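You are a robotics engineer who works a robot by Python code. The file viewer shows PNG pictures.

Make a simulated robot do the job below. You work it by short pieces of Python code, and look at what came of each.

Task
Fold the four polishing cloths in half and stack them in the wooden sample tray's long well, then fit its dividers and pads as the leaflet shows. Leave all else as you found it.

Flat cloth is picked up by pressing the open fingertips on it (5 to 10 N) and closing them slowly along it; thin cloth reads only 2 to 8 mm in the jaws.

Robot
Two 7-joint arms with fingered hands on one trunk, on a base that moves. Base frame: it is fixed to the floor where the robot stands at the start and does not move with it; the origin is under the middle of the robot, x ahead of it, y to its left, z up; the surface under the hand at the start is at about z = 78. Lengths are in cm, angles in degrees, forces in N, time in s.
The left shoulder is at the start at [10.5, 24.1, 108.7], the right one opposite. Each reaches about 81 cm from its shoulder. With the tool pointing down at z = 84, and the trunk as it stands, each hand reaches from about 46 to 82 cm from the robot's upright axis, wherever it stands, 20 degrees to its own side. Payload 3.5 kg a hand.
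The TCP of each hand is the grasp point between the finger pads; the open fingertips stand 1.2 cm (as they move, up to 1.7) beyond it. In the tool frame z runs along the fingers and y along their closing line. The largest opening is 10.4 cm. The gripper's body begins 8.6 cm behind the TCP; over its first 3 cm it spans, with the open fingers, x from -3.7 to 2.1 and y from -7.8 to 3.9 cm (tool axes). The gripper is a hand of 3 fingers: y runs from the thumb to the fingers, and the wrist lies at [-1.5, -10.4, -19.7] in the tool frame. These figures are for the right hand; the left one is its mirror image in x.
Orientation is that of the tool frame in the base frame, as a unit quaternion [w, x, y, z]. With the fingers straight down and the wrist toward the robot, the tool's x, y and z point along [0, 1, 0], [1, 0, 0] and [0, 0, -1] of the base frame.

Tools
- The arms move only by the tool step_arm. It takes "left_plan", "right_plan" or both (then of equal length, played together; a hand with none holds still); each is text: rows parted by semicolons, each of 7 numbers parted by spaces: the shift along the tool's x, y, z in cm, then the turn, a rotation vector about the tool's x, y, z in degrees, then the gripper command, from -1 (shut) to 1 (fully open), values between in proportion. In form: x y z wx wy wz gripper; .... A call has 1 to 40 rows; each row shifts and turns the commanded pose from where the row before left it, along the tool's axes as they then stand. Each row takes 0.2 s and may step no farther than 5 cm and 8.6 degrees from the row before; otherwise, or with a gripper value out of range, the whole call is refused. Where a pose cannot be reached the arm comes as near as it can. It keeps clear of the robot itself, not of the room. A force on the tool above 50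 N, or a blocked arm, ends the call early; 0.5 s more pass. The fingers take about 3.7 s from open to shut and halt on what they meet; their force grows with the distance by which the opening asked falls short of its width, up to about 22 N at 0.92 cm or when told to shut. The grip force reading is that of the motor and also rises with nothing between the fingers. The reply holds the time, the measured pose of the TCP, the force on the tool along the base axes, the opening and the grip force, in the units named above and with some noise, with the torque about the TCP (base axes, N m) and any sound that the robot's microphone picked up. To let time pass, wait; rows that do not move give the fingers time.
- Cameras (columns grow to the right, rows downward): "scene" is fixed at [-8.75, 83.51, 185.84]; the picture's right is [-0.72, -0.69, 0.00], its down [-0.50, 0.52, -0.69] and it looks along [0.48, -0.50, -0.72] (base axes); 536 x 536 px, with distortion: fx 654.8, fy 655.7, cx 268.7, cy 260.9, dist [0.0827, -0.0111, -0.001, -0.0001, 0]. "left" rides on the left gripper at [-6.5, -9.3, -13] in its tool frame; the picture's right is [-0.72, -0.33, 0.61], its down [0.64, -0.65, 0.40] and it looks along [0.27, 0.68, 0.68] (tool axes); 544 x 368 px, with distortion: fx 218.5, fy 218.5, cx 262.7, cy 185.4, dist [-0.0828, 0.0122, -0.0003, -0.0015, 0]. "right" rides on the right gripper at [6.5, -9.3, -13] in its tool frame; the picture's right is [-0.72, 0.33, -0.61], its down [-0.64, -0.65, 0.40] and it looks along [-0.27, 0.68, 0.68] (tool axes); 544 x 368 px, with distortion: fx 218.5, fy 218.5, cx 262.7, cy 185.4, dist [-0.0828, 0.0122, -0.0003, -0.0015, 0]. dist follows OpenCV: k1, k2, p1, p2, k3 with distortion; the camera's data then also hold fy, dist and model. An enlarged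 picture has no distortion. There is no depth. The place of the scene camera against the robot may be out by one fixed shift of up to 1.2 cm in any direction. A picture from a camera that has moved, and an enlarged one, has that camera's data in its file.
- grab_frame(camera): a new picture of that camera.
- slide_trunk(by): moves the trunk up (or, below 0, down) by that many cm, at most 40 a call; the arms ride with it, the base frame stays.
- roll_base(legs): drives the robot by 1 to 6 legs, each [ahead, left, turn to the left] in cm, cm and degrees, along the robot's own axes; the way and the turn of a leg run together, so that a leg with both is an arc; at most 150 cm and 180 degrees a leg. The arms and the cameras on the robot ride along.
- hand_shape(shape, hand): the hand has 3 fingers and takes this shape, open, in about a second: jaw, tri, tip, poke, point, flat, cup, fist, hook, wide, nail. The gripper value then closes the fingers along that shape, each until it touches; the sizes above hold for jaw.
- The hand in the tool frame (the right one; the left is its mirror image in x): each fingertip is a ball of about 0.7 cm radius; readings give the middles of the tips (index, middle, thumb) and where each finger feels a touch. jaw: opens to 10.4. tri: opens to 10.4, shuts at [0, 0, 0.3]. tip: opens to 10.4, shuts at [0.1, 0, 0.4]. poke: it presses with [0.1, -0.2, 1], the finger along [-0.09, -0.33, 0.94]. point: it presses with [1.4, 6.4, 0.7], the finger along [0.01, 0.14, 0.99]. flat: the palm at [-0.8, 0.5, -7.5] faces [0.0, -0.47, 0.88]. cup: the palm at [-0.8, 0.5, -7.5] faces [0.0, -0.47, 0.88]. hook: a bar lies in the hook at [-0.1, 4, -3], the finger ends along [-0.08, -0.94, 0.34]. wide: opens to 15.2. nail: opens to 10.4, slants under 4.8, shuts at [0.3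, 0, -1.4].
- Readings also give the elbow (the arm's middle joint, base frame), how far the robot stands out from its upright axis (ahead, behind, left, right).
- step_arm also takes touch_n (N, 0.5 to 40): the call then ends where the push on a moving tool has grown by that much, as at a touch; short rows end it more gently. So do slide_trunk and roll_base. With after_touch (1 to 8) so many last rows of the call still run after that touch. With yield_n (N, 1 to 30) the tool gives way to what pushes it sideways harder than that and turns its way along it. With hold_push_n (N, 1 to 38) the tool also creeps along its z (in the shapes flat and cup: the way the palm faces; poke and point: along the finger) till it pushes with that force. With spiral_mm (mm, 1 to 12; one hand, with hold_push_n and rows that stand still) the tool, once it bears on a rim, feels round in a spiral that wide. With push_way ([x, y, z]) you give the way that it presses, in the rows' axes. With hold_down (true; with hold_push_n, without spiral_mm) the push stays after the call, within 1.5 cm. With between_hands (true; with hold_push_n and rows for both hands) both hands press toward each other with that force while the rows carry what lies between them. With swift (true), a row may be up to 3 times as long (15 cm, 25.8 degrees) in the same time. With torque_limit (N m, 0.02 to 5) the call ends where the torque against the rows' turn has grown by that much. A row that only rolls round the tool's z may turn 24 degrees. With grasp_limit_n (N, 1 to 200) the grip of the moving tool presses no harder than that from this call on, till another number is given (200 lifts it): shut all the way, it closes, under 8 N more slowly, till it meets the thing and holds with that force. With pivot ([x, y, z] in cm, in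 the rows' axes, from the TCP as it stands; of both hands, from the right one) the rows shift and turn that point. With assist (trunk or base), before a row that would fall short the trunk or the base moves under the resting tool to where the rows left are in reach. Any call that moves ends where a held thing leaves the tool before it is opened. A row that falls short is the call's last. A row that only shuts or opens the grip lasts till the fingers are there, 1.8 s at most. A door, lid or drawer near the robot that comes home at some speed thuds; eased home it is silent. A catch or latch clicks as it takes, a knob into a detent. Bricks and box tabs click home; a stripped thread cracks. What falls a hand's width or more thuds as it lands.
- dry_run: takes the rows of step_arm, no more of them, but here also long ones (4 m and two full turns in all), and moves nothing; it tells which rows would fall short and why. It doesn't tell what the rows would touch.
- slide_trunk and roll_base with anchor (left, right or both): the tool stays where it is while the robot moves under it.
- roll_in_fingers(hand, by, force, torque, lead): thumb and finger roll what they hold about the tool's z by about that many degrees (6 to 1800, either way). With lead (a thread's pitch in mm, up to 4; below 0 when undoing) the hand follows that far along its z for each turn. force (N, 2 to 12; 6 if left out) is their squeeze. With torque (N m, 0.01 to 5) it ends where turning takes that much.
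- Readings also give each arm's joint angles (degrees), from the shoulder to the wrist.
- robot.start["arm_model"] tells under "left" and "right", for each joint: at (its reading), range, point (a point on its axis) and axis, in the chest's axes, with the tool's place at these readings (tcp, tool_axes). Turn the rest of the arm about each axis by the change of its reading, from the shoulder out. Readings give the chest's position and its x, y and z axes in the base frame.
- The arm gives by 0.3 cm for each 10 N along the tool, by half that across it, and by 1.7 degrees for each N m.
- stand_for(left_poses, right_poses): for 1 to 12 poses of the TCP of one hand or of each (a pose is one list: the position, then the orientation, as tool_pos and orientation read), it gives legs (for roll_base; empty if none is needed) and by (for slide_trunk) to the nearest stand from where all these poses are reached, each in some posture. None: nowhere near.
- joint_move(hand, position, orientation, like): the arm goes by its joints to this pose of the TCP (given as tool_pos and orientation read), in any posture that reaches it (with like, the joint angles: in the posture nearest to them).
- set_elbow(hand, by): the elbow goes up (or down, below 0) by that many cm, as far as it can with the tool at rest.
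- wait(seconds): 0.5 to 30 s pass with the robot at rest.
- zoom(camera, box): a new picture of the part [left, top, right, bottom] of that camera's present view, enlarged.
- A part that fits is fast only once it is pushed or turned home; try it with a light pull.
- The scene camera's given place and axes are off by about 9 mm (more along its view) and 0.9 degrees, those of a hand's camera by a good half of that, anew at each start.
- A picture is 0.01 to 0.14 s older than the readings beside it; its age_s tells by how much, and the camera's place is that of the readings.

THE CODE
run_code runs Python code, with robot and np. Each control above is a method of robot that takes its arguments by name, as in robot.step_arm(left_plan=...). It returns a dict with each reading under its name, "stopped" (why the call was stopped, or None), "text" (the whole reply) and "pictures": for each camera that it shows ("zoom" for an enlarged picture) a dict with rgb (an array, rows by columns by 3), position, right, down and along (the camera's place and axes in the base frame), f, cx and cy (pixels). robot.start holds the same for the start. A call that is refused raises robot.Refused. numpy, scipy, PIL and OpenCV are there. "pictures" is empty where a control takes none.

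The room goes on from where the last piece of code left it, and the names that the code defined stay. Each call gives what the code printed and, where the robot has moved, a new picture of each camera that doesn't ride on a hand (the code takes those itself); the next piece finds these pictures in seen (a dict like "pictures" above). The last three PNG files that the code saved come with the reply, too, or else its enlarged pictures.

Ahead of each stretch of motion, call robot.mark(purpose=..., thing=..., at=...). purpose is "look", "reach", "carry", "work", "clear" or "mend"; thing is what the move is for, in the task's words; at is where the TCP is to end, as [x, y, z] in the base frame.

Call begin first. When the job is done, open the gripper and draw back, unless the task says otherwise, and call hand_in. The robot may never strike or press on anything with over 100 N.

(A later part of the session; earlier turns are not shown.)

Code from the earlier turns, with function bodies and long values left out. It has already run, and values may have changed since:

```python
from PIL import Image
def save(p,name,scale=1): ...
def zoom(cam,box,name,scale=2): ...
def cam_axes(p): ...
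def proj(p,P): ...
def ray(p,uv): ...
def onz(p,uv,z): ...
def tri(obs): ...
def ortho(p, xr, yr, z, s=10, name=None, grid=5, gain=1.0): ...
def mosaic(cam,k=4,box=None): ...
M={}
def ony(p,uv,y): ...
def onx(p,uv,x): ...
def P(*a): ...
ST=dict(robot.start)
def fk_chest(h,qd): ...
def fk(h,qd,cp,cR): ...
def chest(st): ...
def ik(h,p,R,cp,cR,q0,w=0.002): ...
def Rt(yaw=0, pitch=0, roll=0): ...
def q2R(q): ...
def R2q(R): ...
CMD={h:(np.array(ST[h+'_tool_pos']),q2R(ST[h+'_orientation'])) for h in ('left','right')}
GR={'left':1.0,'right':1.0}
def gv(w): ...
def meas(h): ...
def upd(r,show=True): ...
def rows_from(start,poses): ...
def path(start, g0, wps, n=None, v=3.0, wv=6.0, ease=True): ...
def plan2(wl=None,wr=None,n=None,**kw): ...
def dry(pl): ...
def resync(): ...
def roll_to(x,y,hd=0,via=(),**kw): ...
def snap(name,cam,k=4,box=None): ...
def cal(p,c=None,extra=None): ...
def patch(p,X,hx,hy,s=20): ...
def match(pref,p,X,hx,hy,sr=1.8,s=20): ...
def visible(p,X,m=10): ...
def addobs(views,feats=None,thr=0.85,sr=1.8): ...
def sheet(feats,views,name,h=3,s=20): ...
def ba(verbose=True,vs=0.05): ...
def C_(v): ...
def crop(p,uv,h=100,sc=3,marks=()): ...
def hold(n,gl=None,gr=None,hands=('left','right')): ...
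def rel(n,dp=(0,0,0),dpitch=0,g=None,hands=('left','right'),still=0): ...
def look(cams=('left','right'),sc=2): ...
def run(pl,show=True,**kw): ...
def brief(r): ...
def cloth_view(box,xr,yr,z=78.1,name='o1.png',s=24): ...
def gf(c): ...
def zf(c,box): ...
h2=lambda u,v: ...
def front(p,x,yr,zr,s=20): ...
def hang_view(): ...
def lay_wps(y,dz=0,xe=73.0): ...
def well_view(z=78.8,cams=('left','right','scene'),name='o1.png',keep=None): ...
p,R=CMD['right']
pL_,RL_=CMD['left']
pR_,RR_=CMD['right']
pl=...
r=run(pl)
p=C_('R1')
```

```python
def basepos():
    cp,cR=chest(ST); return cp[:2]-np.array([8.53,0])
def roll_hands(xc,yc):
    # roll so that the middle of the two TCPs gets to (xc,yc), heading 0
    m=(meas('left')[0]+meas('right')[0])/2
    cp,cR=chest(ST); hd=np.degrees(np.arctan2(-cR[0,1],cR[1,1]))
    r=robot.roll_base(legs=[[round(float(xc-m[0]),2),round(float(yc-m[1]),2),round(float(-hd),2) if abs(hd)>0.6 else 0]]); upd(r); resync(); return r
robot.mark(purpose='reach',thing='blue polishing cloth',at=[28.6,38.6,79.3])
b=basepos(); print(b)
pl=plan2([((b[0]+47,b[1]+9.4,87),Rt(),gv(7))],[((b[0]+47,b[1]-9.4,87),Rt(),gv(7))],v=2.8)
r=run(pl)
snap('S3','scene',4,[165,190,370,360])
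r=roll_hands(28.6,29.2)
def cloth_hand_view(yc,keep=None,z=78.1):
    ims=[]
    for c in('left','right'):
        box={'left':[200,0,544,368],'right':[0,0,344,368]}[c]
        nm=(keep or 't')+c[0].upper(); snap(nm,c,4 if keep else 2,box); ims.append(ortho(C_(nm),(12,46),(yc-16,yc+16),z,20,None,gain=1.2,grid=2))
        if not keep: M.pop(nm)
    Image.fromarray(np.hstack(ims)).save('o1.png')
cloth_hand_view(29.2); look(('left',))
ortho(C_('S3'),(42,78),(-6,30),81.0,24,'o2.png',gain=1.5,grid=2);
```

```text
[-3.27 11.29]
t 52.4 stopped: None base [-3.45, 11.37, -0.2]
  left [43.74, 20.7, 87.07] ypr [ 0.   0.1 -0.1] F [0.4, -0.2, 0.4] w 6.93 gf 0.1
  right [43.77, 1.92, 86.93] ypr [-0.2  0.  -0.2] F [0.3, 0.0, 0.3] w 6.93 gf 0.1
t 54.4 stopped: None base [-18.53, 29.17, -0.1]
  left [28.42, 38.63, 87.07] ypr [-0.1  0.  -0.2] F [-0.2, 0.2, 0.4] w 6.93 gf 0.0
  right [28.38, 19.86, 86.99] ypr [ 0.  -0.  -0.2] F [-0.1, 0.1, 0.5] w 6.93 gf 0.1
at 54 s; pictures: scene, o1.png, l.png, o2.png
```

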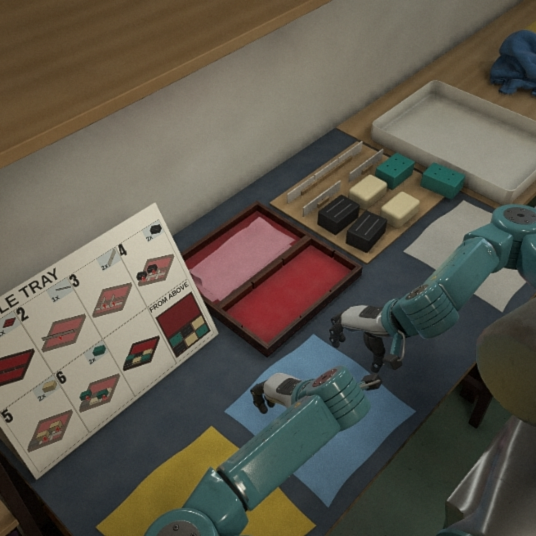

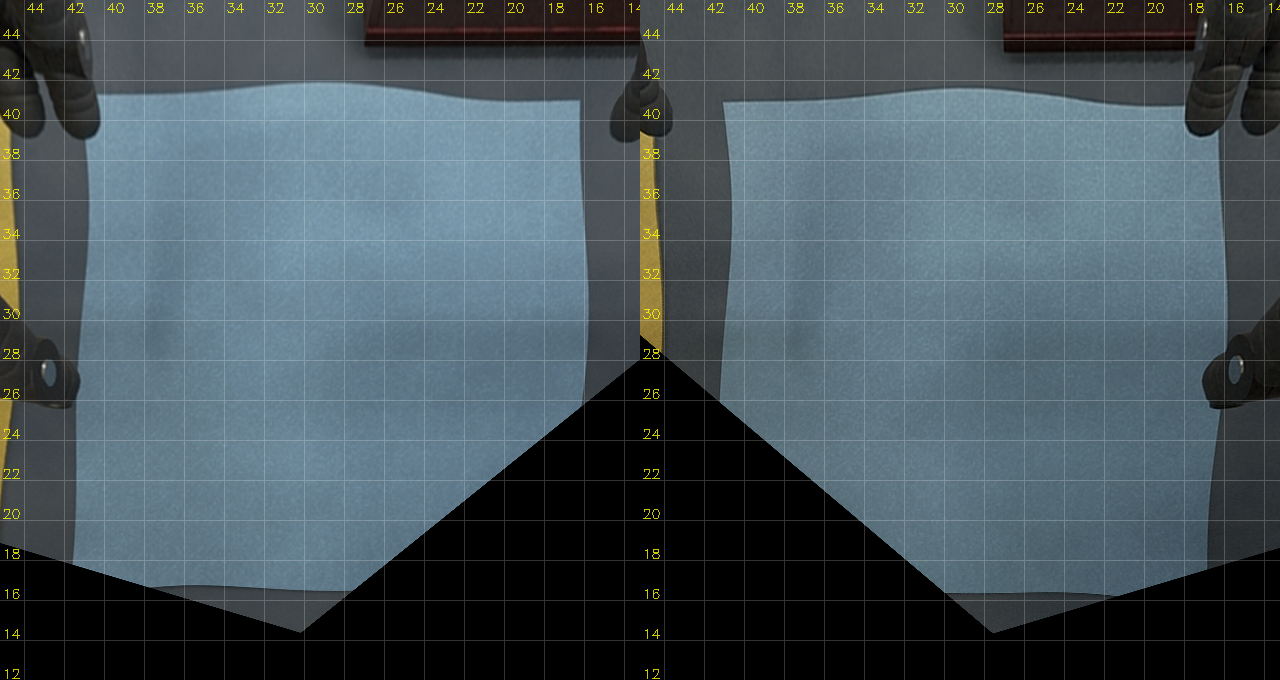

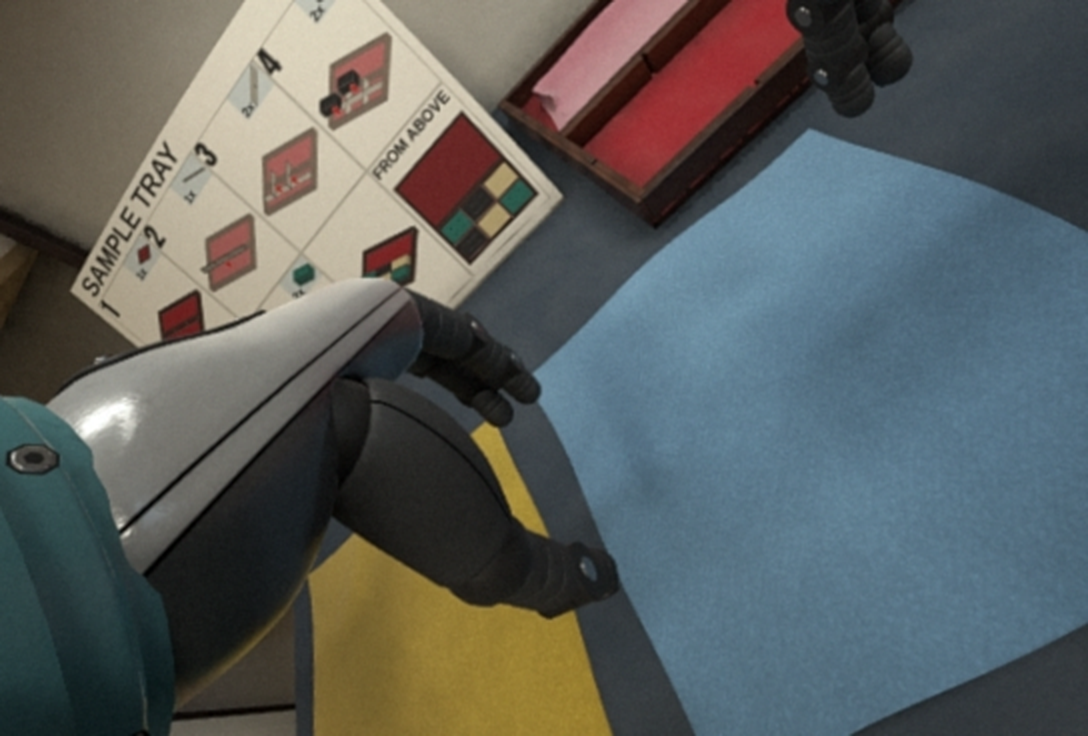

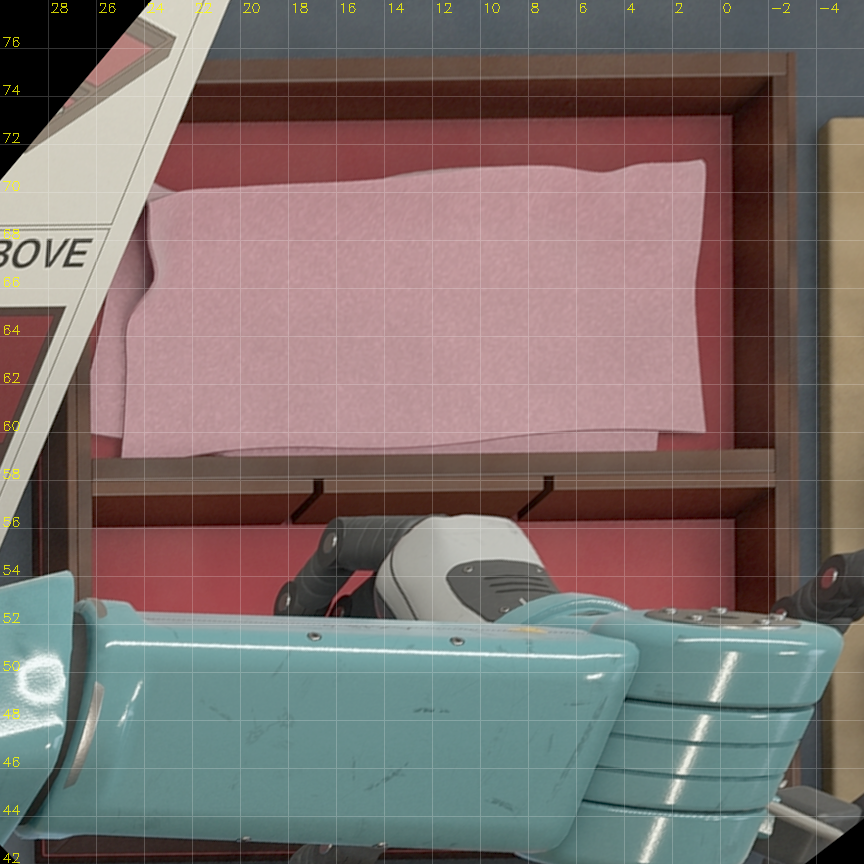

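```python
def press_cloth(xl,yl,xr,yr,pitch=0.2):
    pl=plan2([((xl,yl,79.55),Rt(0,pitch),GR['left'])],[((xr,yr,79.55),Rt(0,pitch),GR['right'])],n=6)
    run(pl,False)
    r=run(hold(3),hold_push_n=7)
    for h in('left','right'): print(r[h+'_ft_torque'],r[h+'_fingertips'])
press_cloth(28.8,38.2,28.45,19.3)
```

```text
t 57.3 stopped: None base [-18.57, 29.21, -0.1]
  left [28.83, 38.21, 79.28] ypr [ 0.   0.5 -0.2] F [-0.9, 0.6, 7.0] w 6.93 gf 0.1
  right [28.44, 19.28, 79.17] ypr [-0.2  0.3 -0.2] F [0.0, -1.6, 6.9] w 6.9 gf 0.1
   left_mean force : [-0.37, 0.21, 4.45]
   right_mean force : [0.03, -0.68, 4.69]
[0.07, -0.15, 0.02] [[-0.57, 4.09, 0.3], [1.12, 4.15, 0.43], [-0.02, -4.31, 0.27]]
[-0.06, -0.03, -0.1] [[0.63, 4.22, 0.44], [-1.12, 4.18, 0.23], [-0.02, -4.27, 0.31]]
at 57 s; pictures: scene
```

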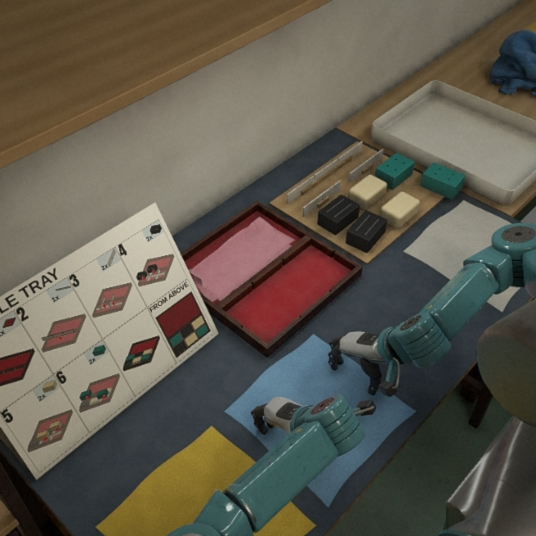

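```python
robot.mark(purpose='work',thing='blue polishing cloth',at=[28.8,38.2,79.2])
r=run(rel(10,g=gv(3.0)),hold_push_n=7)
for h in('left','right'): print(r[h+'_ft_torque'],r[h+'_fingertips'])
cloth_hand_view(28.75); look()
```

```text
t 60.6 stopped: None base [-18.57, 29.21, -0.1]
  left [28.83, 38.2, 79.19] ypr [-0.2  0.3  0. ] F [0.1, -0.9, 5.0] w 2.24 gf 1.7
  right [28.64, 19.38, 79.12] ypr [-0.2  1.   0. ] F [3.2, -0.2, 9.3] w 2.28 gf 1.6
   left_mean force : [0.79, -0.5, 6.49]
   right_mean force : [0.57, 0.01, 6.72]
[0.02, -0.03, 0.0] [[-0.59, 1.33, 0.31], [1.11, 1.8, 0.3], [-0.1, -1.09, 0.09]]
[-0.08, -0.09, 0.0] [[0.53, 1.61, 0.31], [-1.08, 2.13, 0.29], [0.09, -1.11, 0.04]]
at 61 s; pictures: scene, o1.png, l.png, r.png
```

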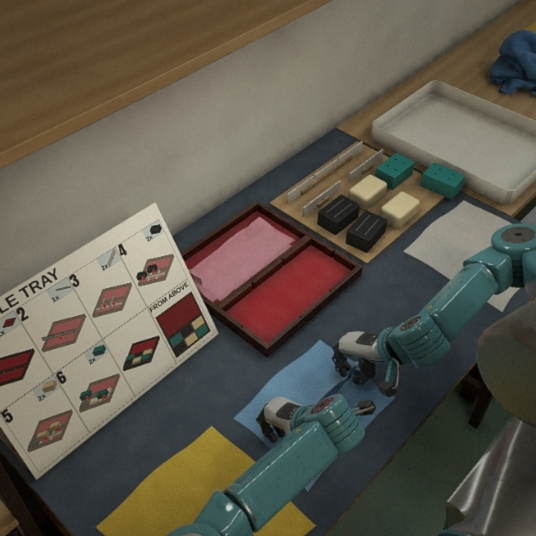

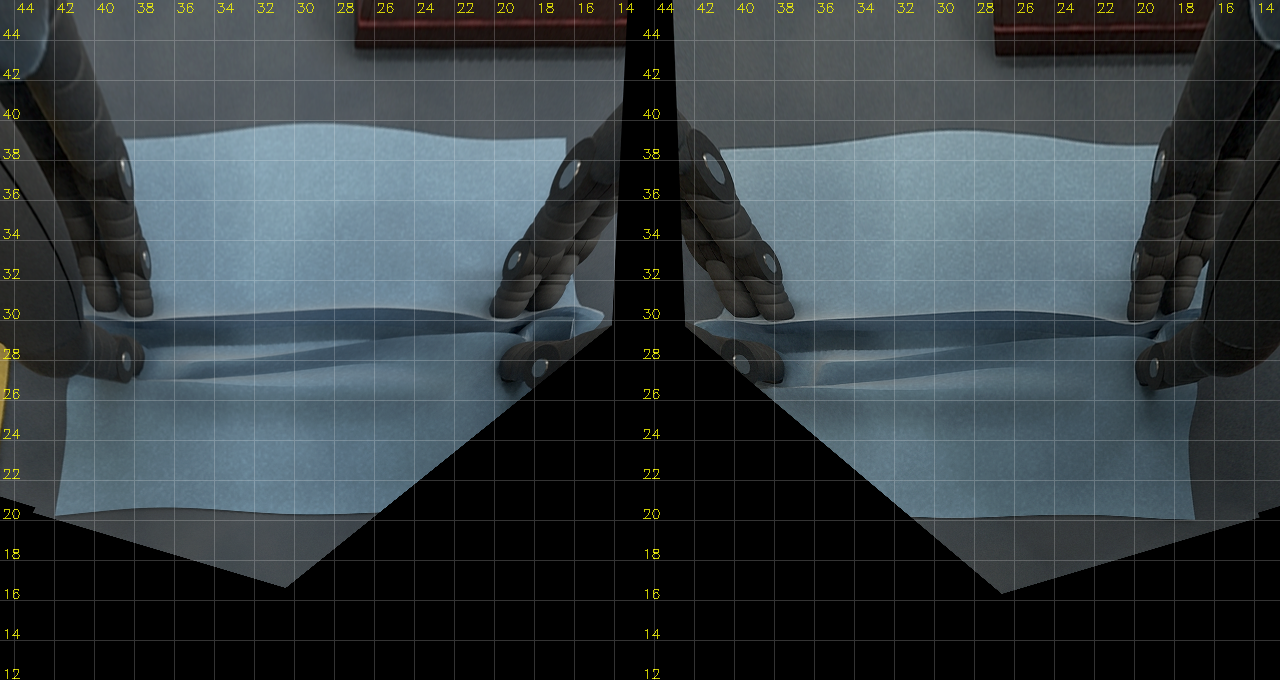

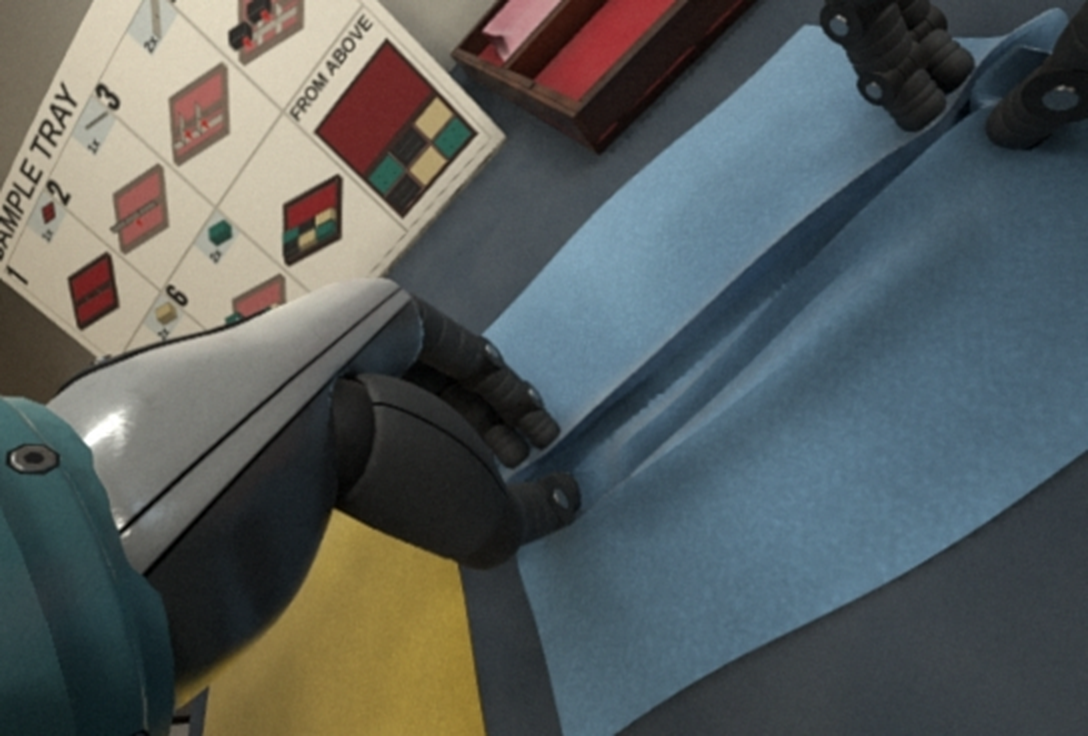

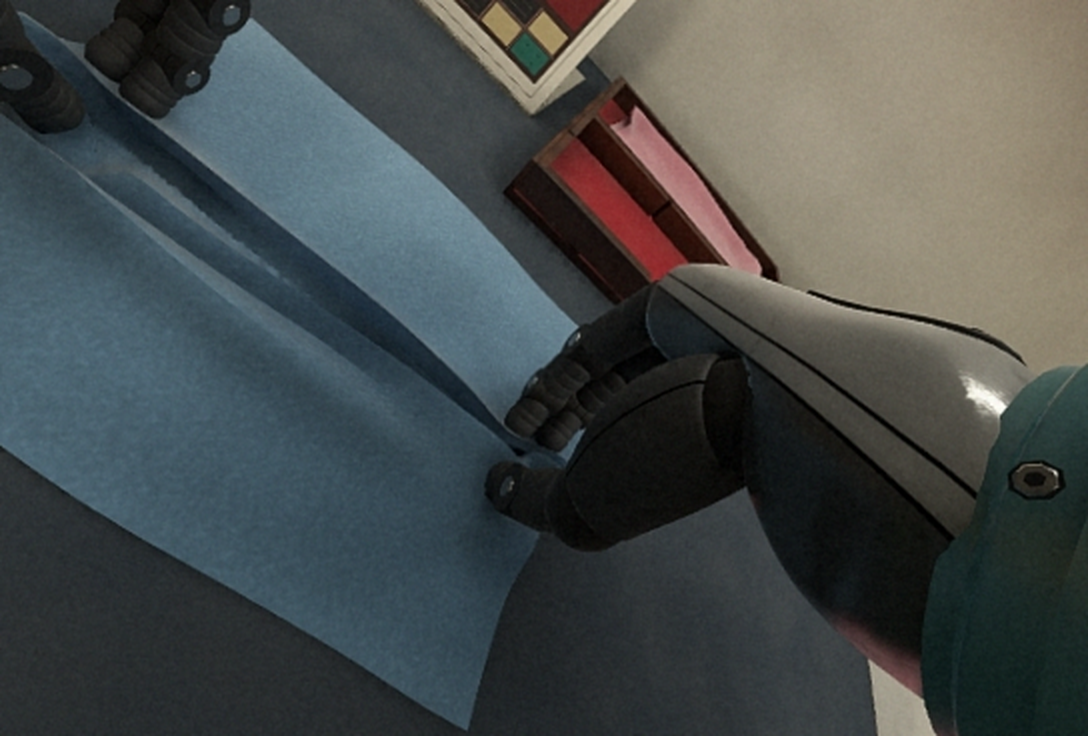

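```python
r=run(rel(5,g=-1,still=2),hold_push_n=7)
for h in('left','right'): print(r[h+'_ft_torque'],r[h+'_fingertips'])
cloth_hand_view(28.75)
zoom('left',[404,0,544,95],'z1.png'); zoom('right',[0,0,140,95],'z2.png');
```

```text
t 63.4 stopped: None base [-18.57, 29.22, -0.1]
  left [28.98, 38.31, 79.25] ypr [ 0.2  0.7 -0.1] F [3.1, 0.7, 8.4] w 0.79 gf 22.0
  right [28.61, 19.37, 79.15] ypr [-0.2  0.8  0.2] F [2.2, 1.0, 7.9] w 0.96 gf 22.2
   left_mean force : [2.06, -0.43, 7.0]
   right_mean force : [2.64, 0.33, 7.39]
[0.0, -0.08, 0.04] [[-0.65, 1.08, 0.27], [1.09, 0.84, 0.19], [-0.05, -0.19, 0.05]]
[-0.03, -0.12, -0.03] [[0.52, 1.22, 0.32], [-1.13, 1.32, 0.32], [0.07, -0.27, 0.06]]
at 63 s; pictures: scene, o1.png, z1.png, z2.png
```

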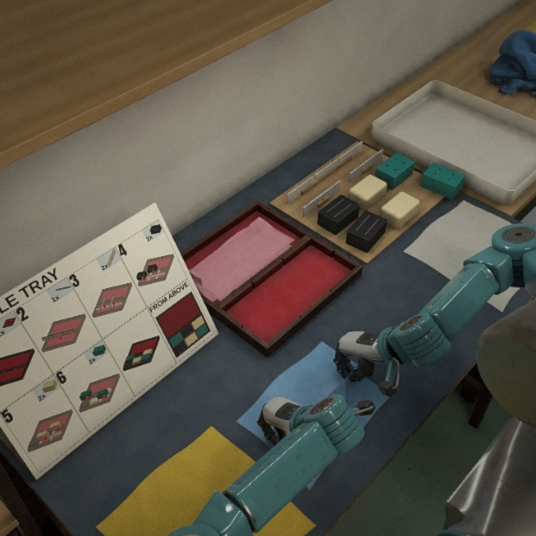

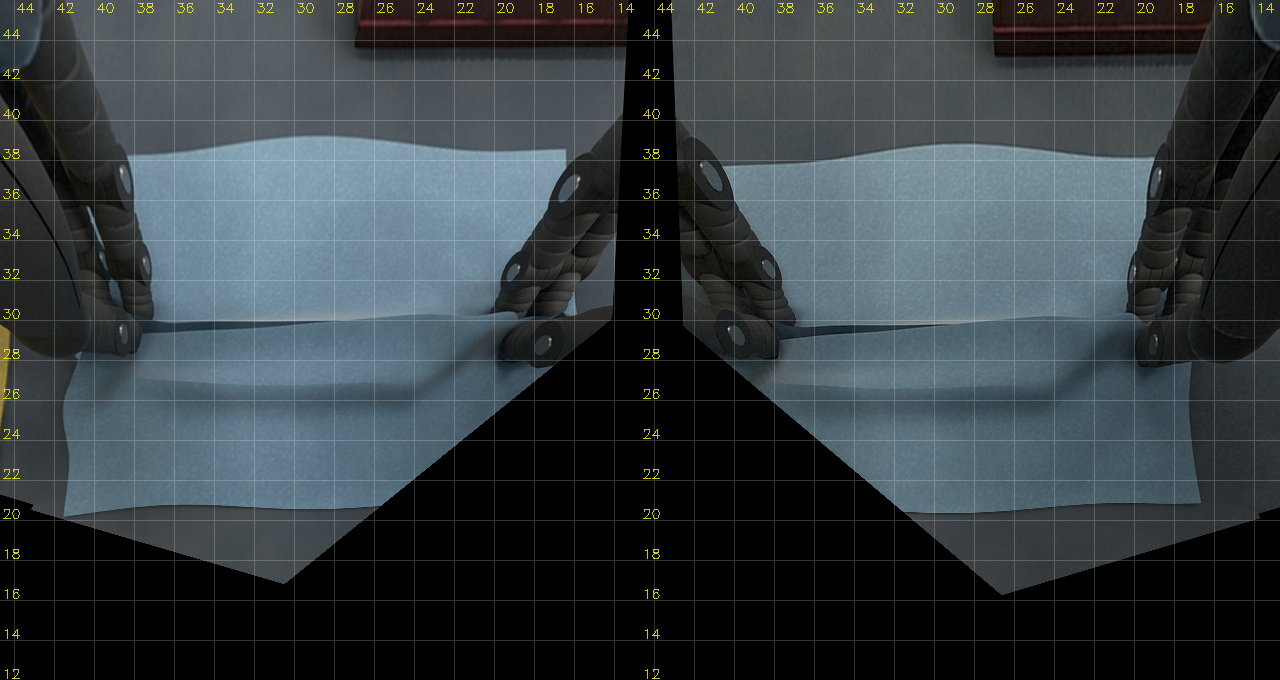

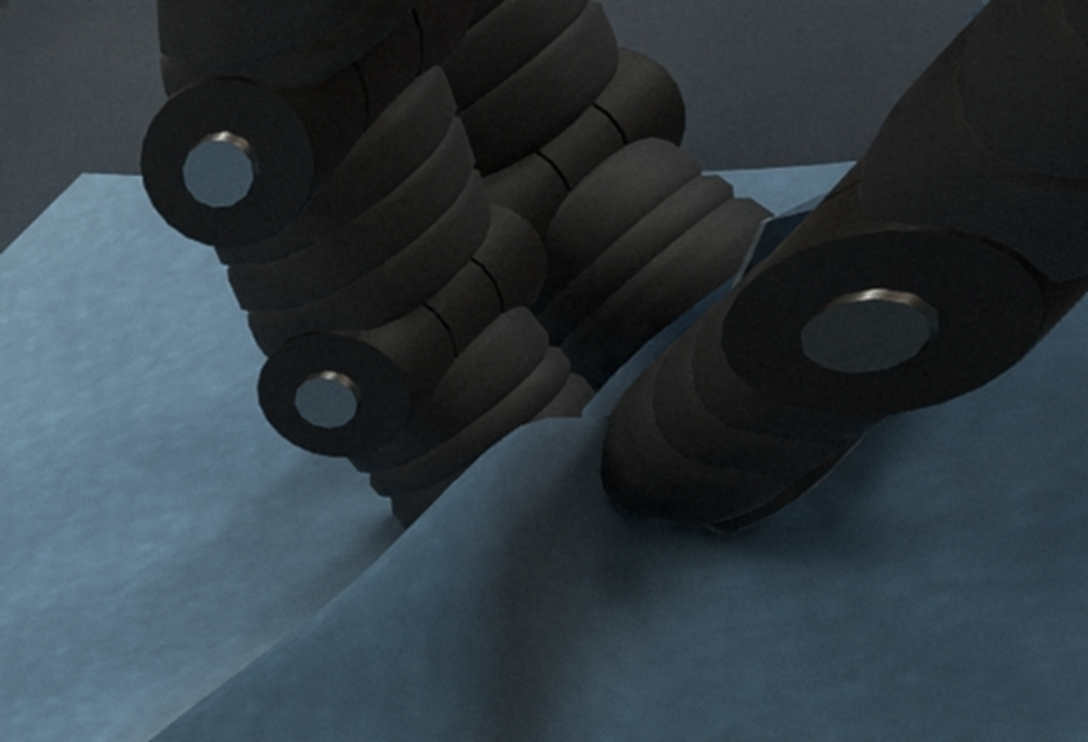

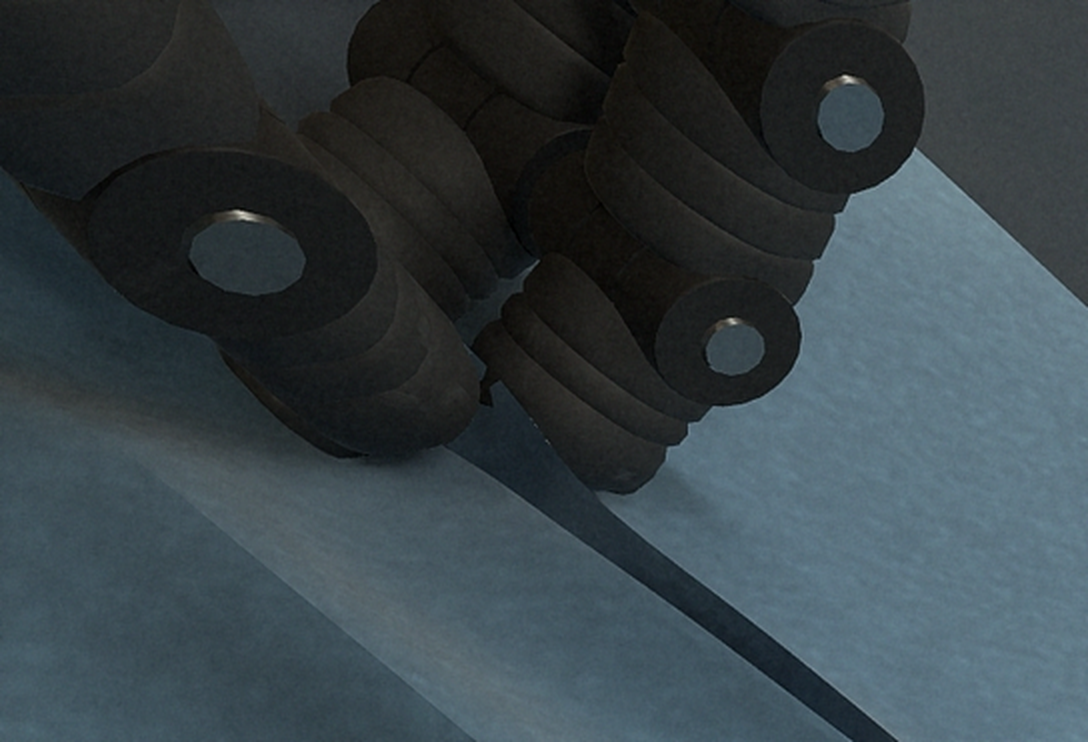

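```python
robot.mark(purpose='mend',thing='blue polishing cloth',at=[28.8,38.2,79.2])
r=run(rel(14,g=gv(8.2),dp=(-0.3,0,0)),hold_push_n=5)
for h in('left','right'): print(r[h+'_ft_torque'],r[h+'_fingertips'])
cloth_hand_view(28.75); look()
```

```text
t 69.5 stopped: None base [-18.57, 29.21, -0.1]
  left [28.42, 38.21, 79.32] ypr [-0.2  0.3  0. ] F [-0.4, 0.0, 6.5] w 8.28 gf 11.0
  right [28.05, 19.41, 79.18] ypr [0.  0.5 0. ] F [-2.0, -0.4, 6.5] w 8.35 gf 4.6
[0.03, 0.11, 0.03] [[-0.61, 4.22, 0.44], [1.06, 5.2, 0.39], [-0.03, -4.28, 0.43]]
[-0.06, -0.05, -0.03] [[0.58, 4.56, 0.37], [-1.09, 5.1, 0.4], [0.02, -4.77, 0.35]]
at 70 s; pictures: scene, o1.png, l.png, r.png
```

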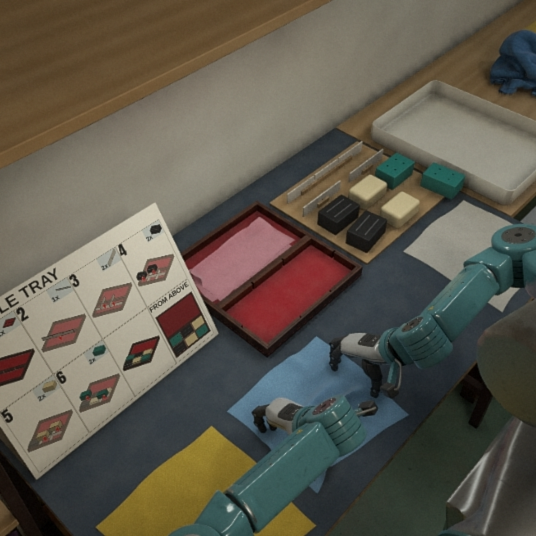

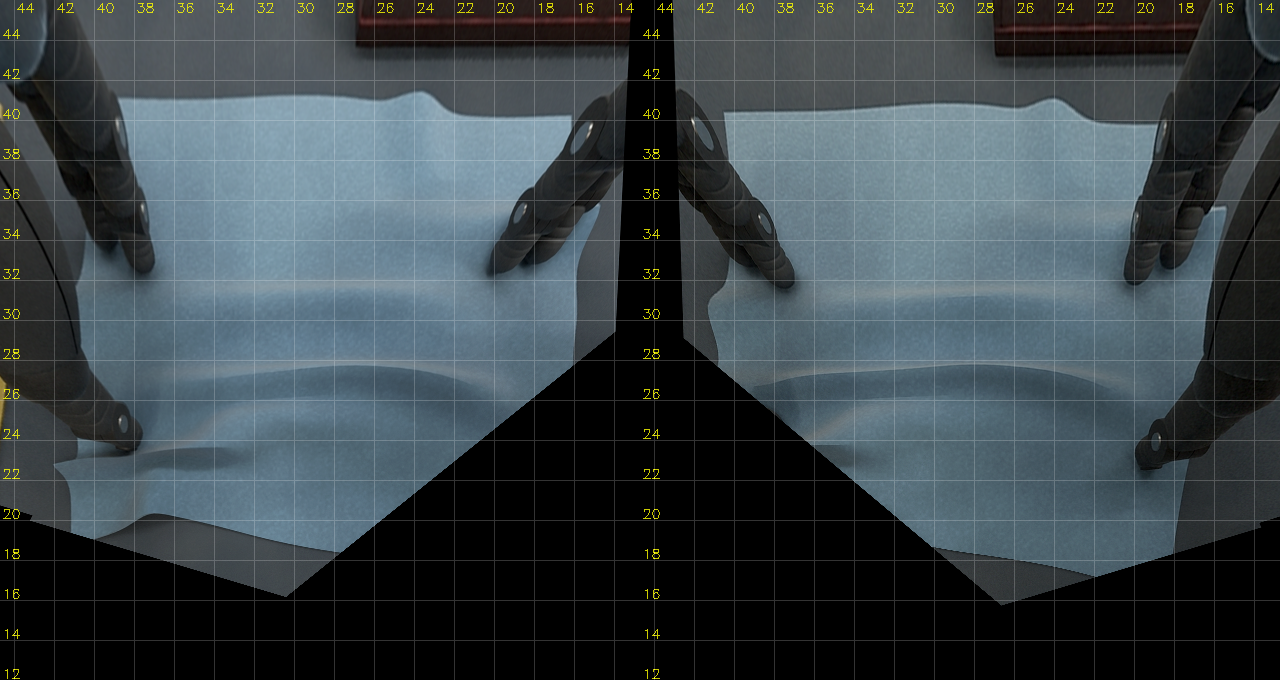

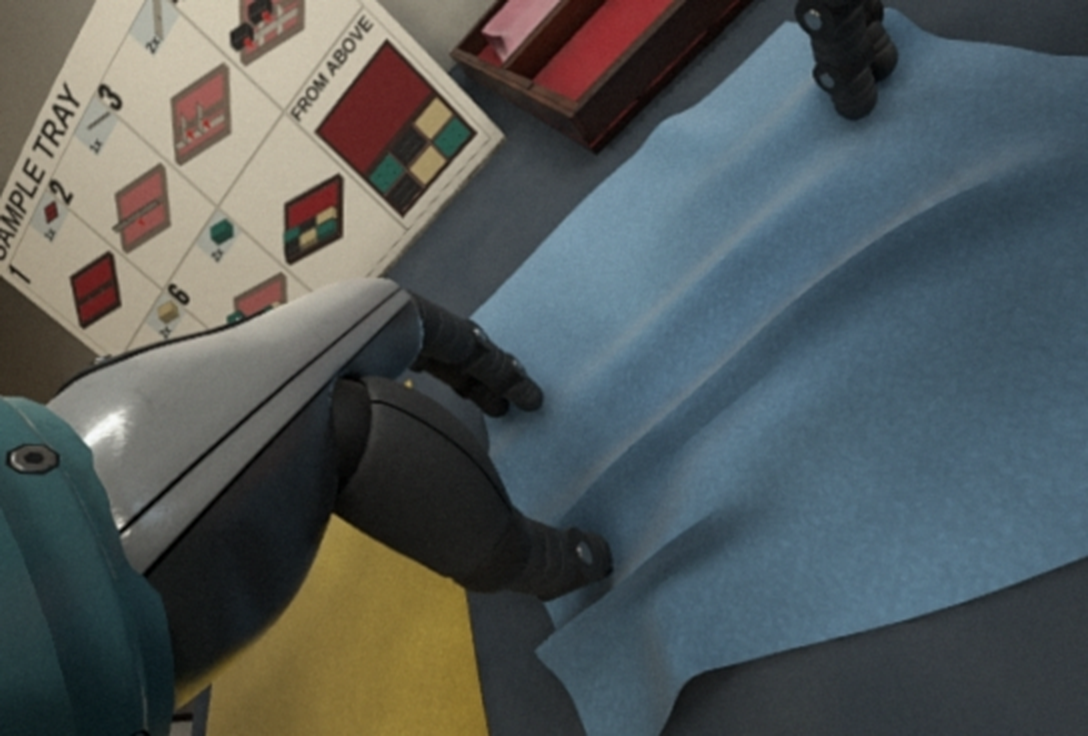

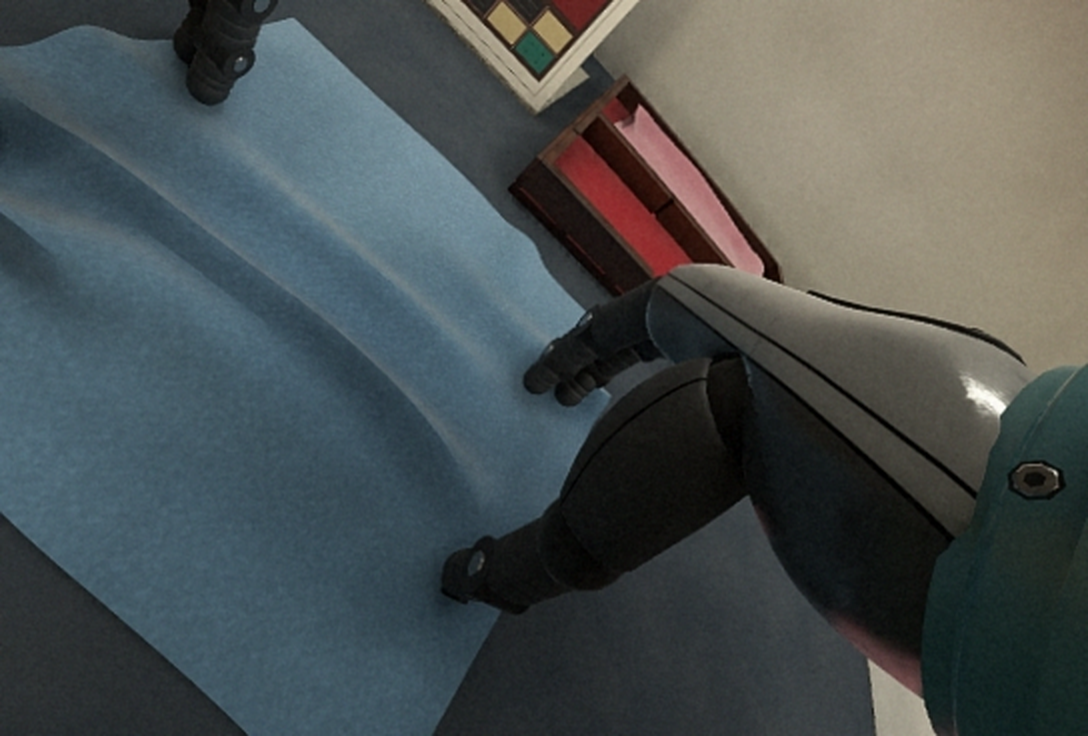

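```python
pl=plan2([((28.2,38.3,81.2),Rt(0,2),gv(8.2)),((25.5,38.6,82.5),Rt(0,6),gv(8.2))],[((27.9,19.4,81.2),Rt(0,2),gv(8.2)),((25.0,19.4,82.5),Rt(0,6),gv(8.2))],n=5)
r=run(pl)
cloth_hand_view(28.75); look(('left',)); cloth_view([200,320,430,520],(12,46),(12,46),name='o2.png');
```

```text
t 70.8 stopped: stopped in row 3 (left hand): the held thing left the tool; the commanded pose is now the measured one base [-18.57, 29.21, -0.1]
  left [27.95, 38.35, 81.34] ypr [ 0.2  2.9 -0. ] F [0.2, 0.0, -0.1] w 8.25 gf 0.0
  right [27.64, 19.31, 81.4] ypr [0.2 2.5 0.1] F [-0.3, 0.1, 0.3] w 8.18 gf 0.0
   stopped in row 3 (left hand) : the held thing left the tool; the commanded pose is now the measured one
at 71 s; pictures: scene, o1.png, l.png, o2.png
```

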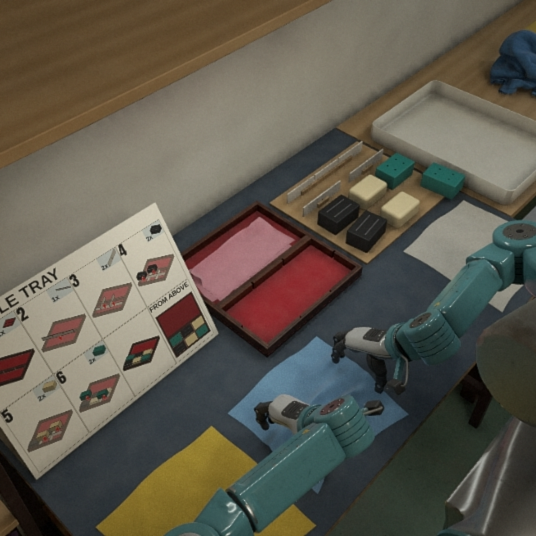

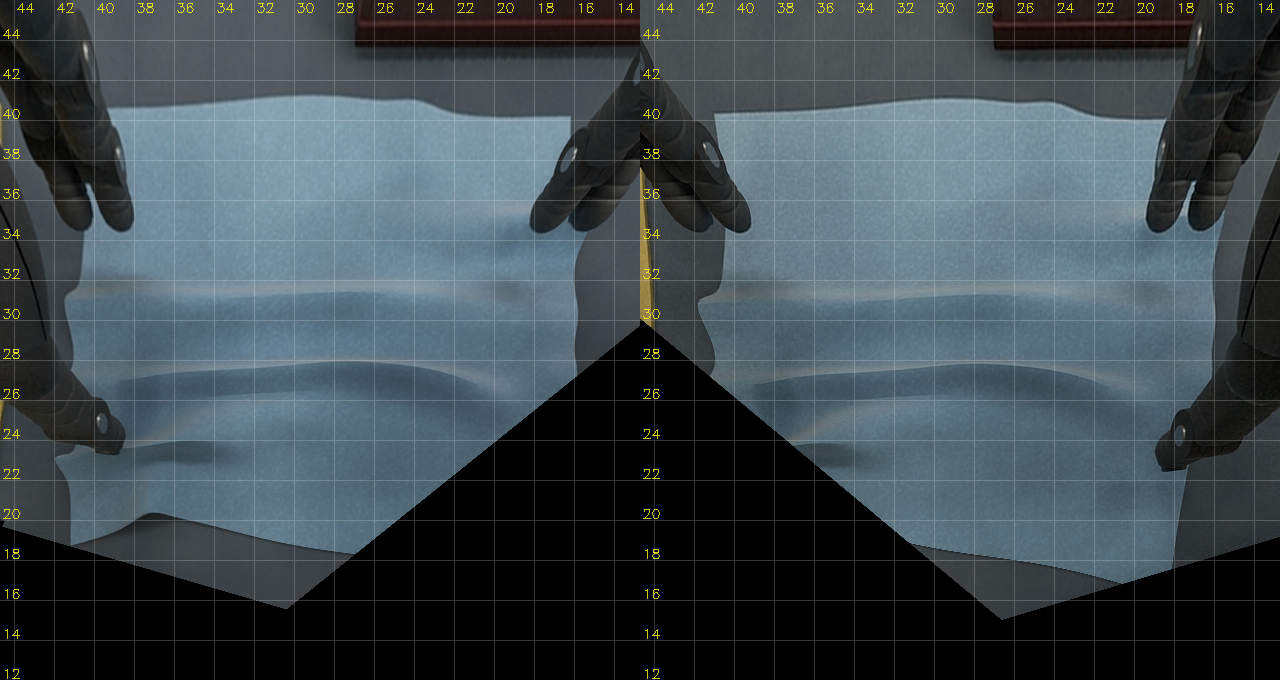

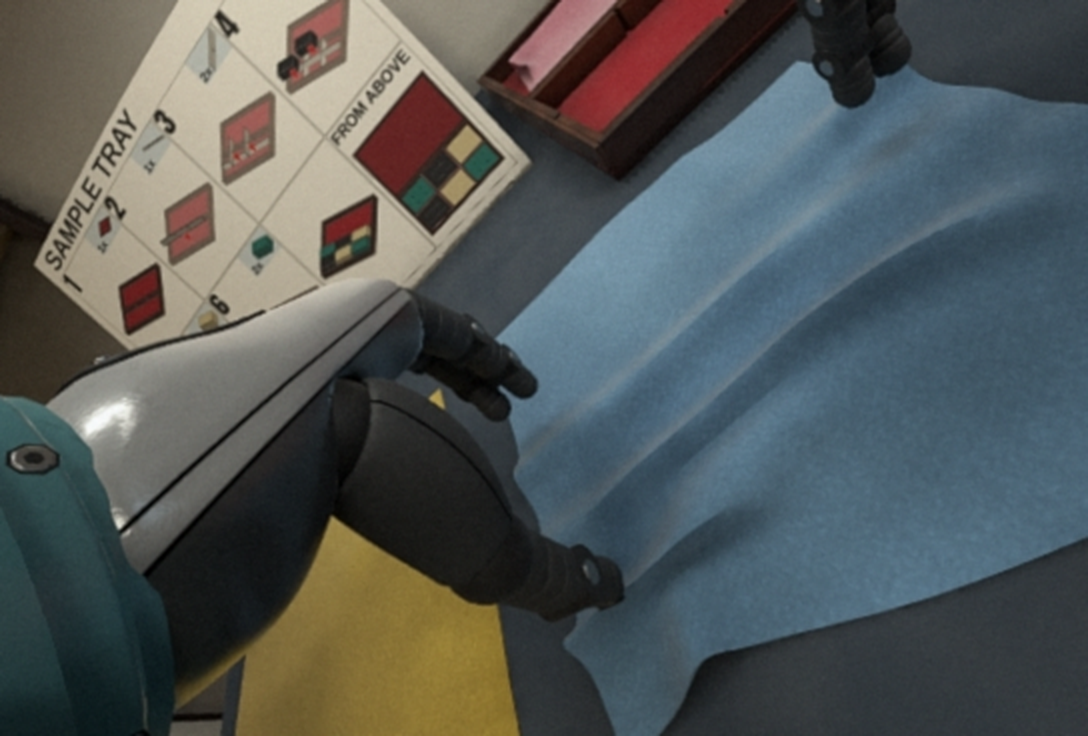

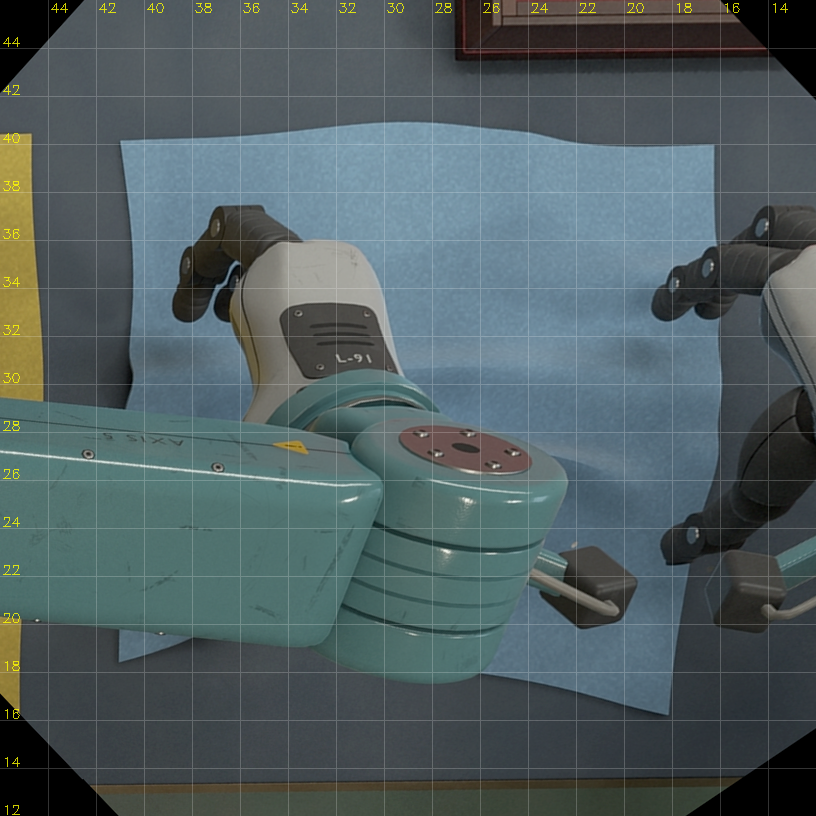

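```python
robot.mark(purpose='mend',thing='blue polishing cloth',at=[20.8,39.9,80.1])
r=robot.roll_base(legs=[[-4.5,0,0]]); upd(r,False); resync()
pl=plan2([((24.7,39.6,80.25),Rt(0,10),gv(8.2))],[((22.9,20.2,80.25),Rt(0,10),gv(8.2))],n=5)
r=run(pl,False)
r=run(hold(3),hold_push_n=4)
pl=plan2([(CMD['left'][0]+[-4.1,0.4,0],Rt(0,10),gv(8.2))],[(CMD['right'][0]+[-1.9,-1.0,0],Rt(0,10),gv(8.2))],n=8)
dry(pl)
r=run(pl,hold_push_n=4)
cloth_hand_view(28.75); look(('left',)); cloth_view([200,320,430,520],(12,46),(12,46),name='o2.png');
```

```text
t 74.9 stopped: None base [-22.77, 29.53, -0.2]
  left [24.69, 39.57, 80.09] ypr [ 0.3  9.8 -0.1] F [-0.6, 0.1, 4.7] w 8.32 gf 0.1
  right [22.88, 20.22, 80.01] ypr [ 0.1  9.7 -0.1] F [0.1, -0.3, 3.7] w 8.18 gf 0.1
   left_mean force : [-0.51, -0.28, 2.95]
   right_mean force : [-0.12, -0.15, 2.24]
every row is in reach
left fingertips at the last pose, as now bent (base frame): [[25.4, 39.4, 80.4], [25.4, 41.1, 80.4], [15.8, 40.0, 78.7]]
right fingertips at the last pose, as now bent (base frame): [[25.8, 19.8, 80.4], [25.8, 18.1, 80.4], [16.3, 19.2, 78.8]]
t 77.1 stopped: None base [-22.77, 29.53, -0.2]
  left [20.85, 39.97, 80.13] ypr [ 0.  10.4 -0.2] F [5.4, -0.6, 8.1] w 8.35 gf 0.0
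  right [21.2, 19.35, 80.07] ypr [-0.4 10.4  0.4] F [4.2, 2.3, 7.6] w 8.38 gf 0.0
at 77 s; pictures: scene, o1.png, l.png, o2.png
```

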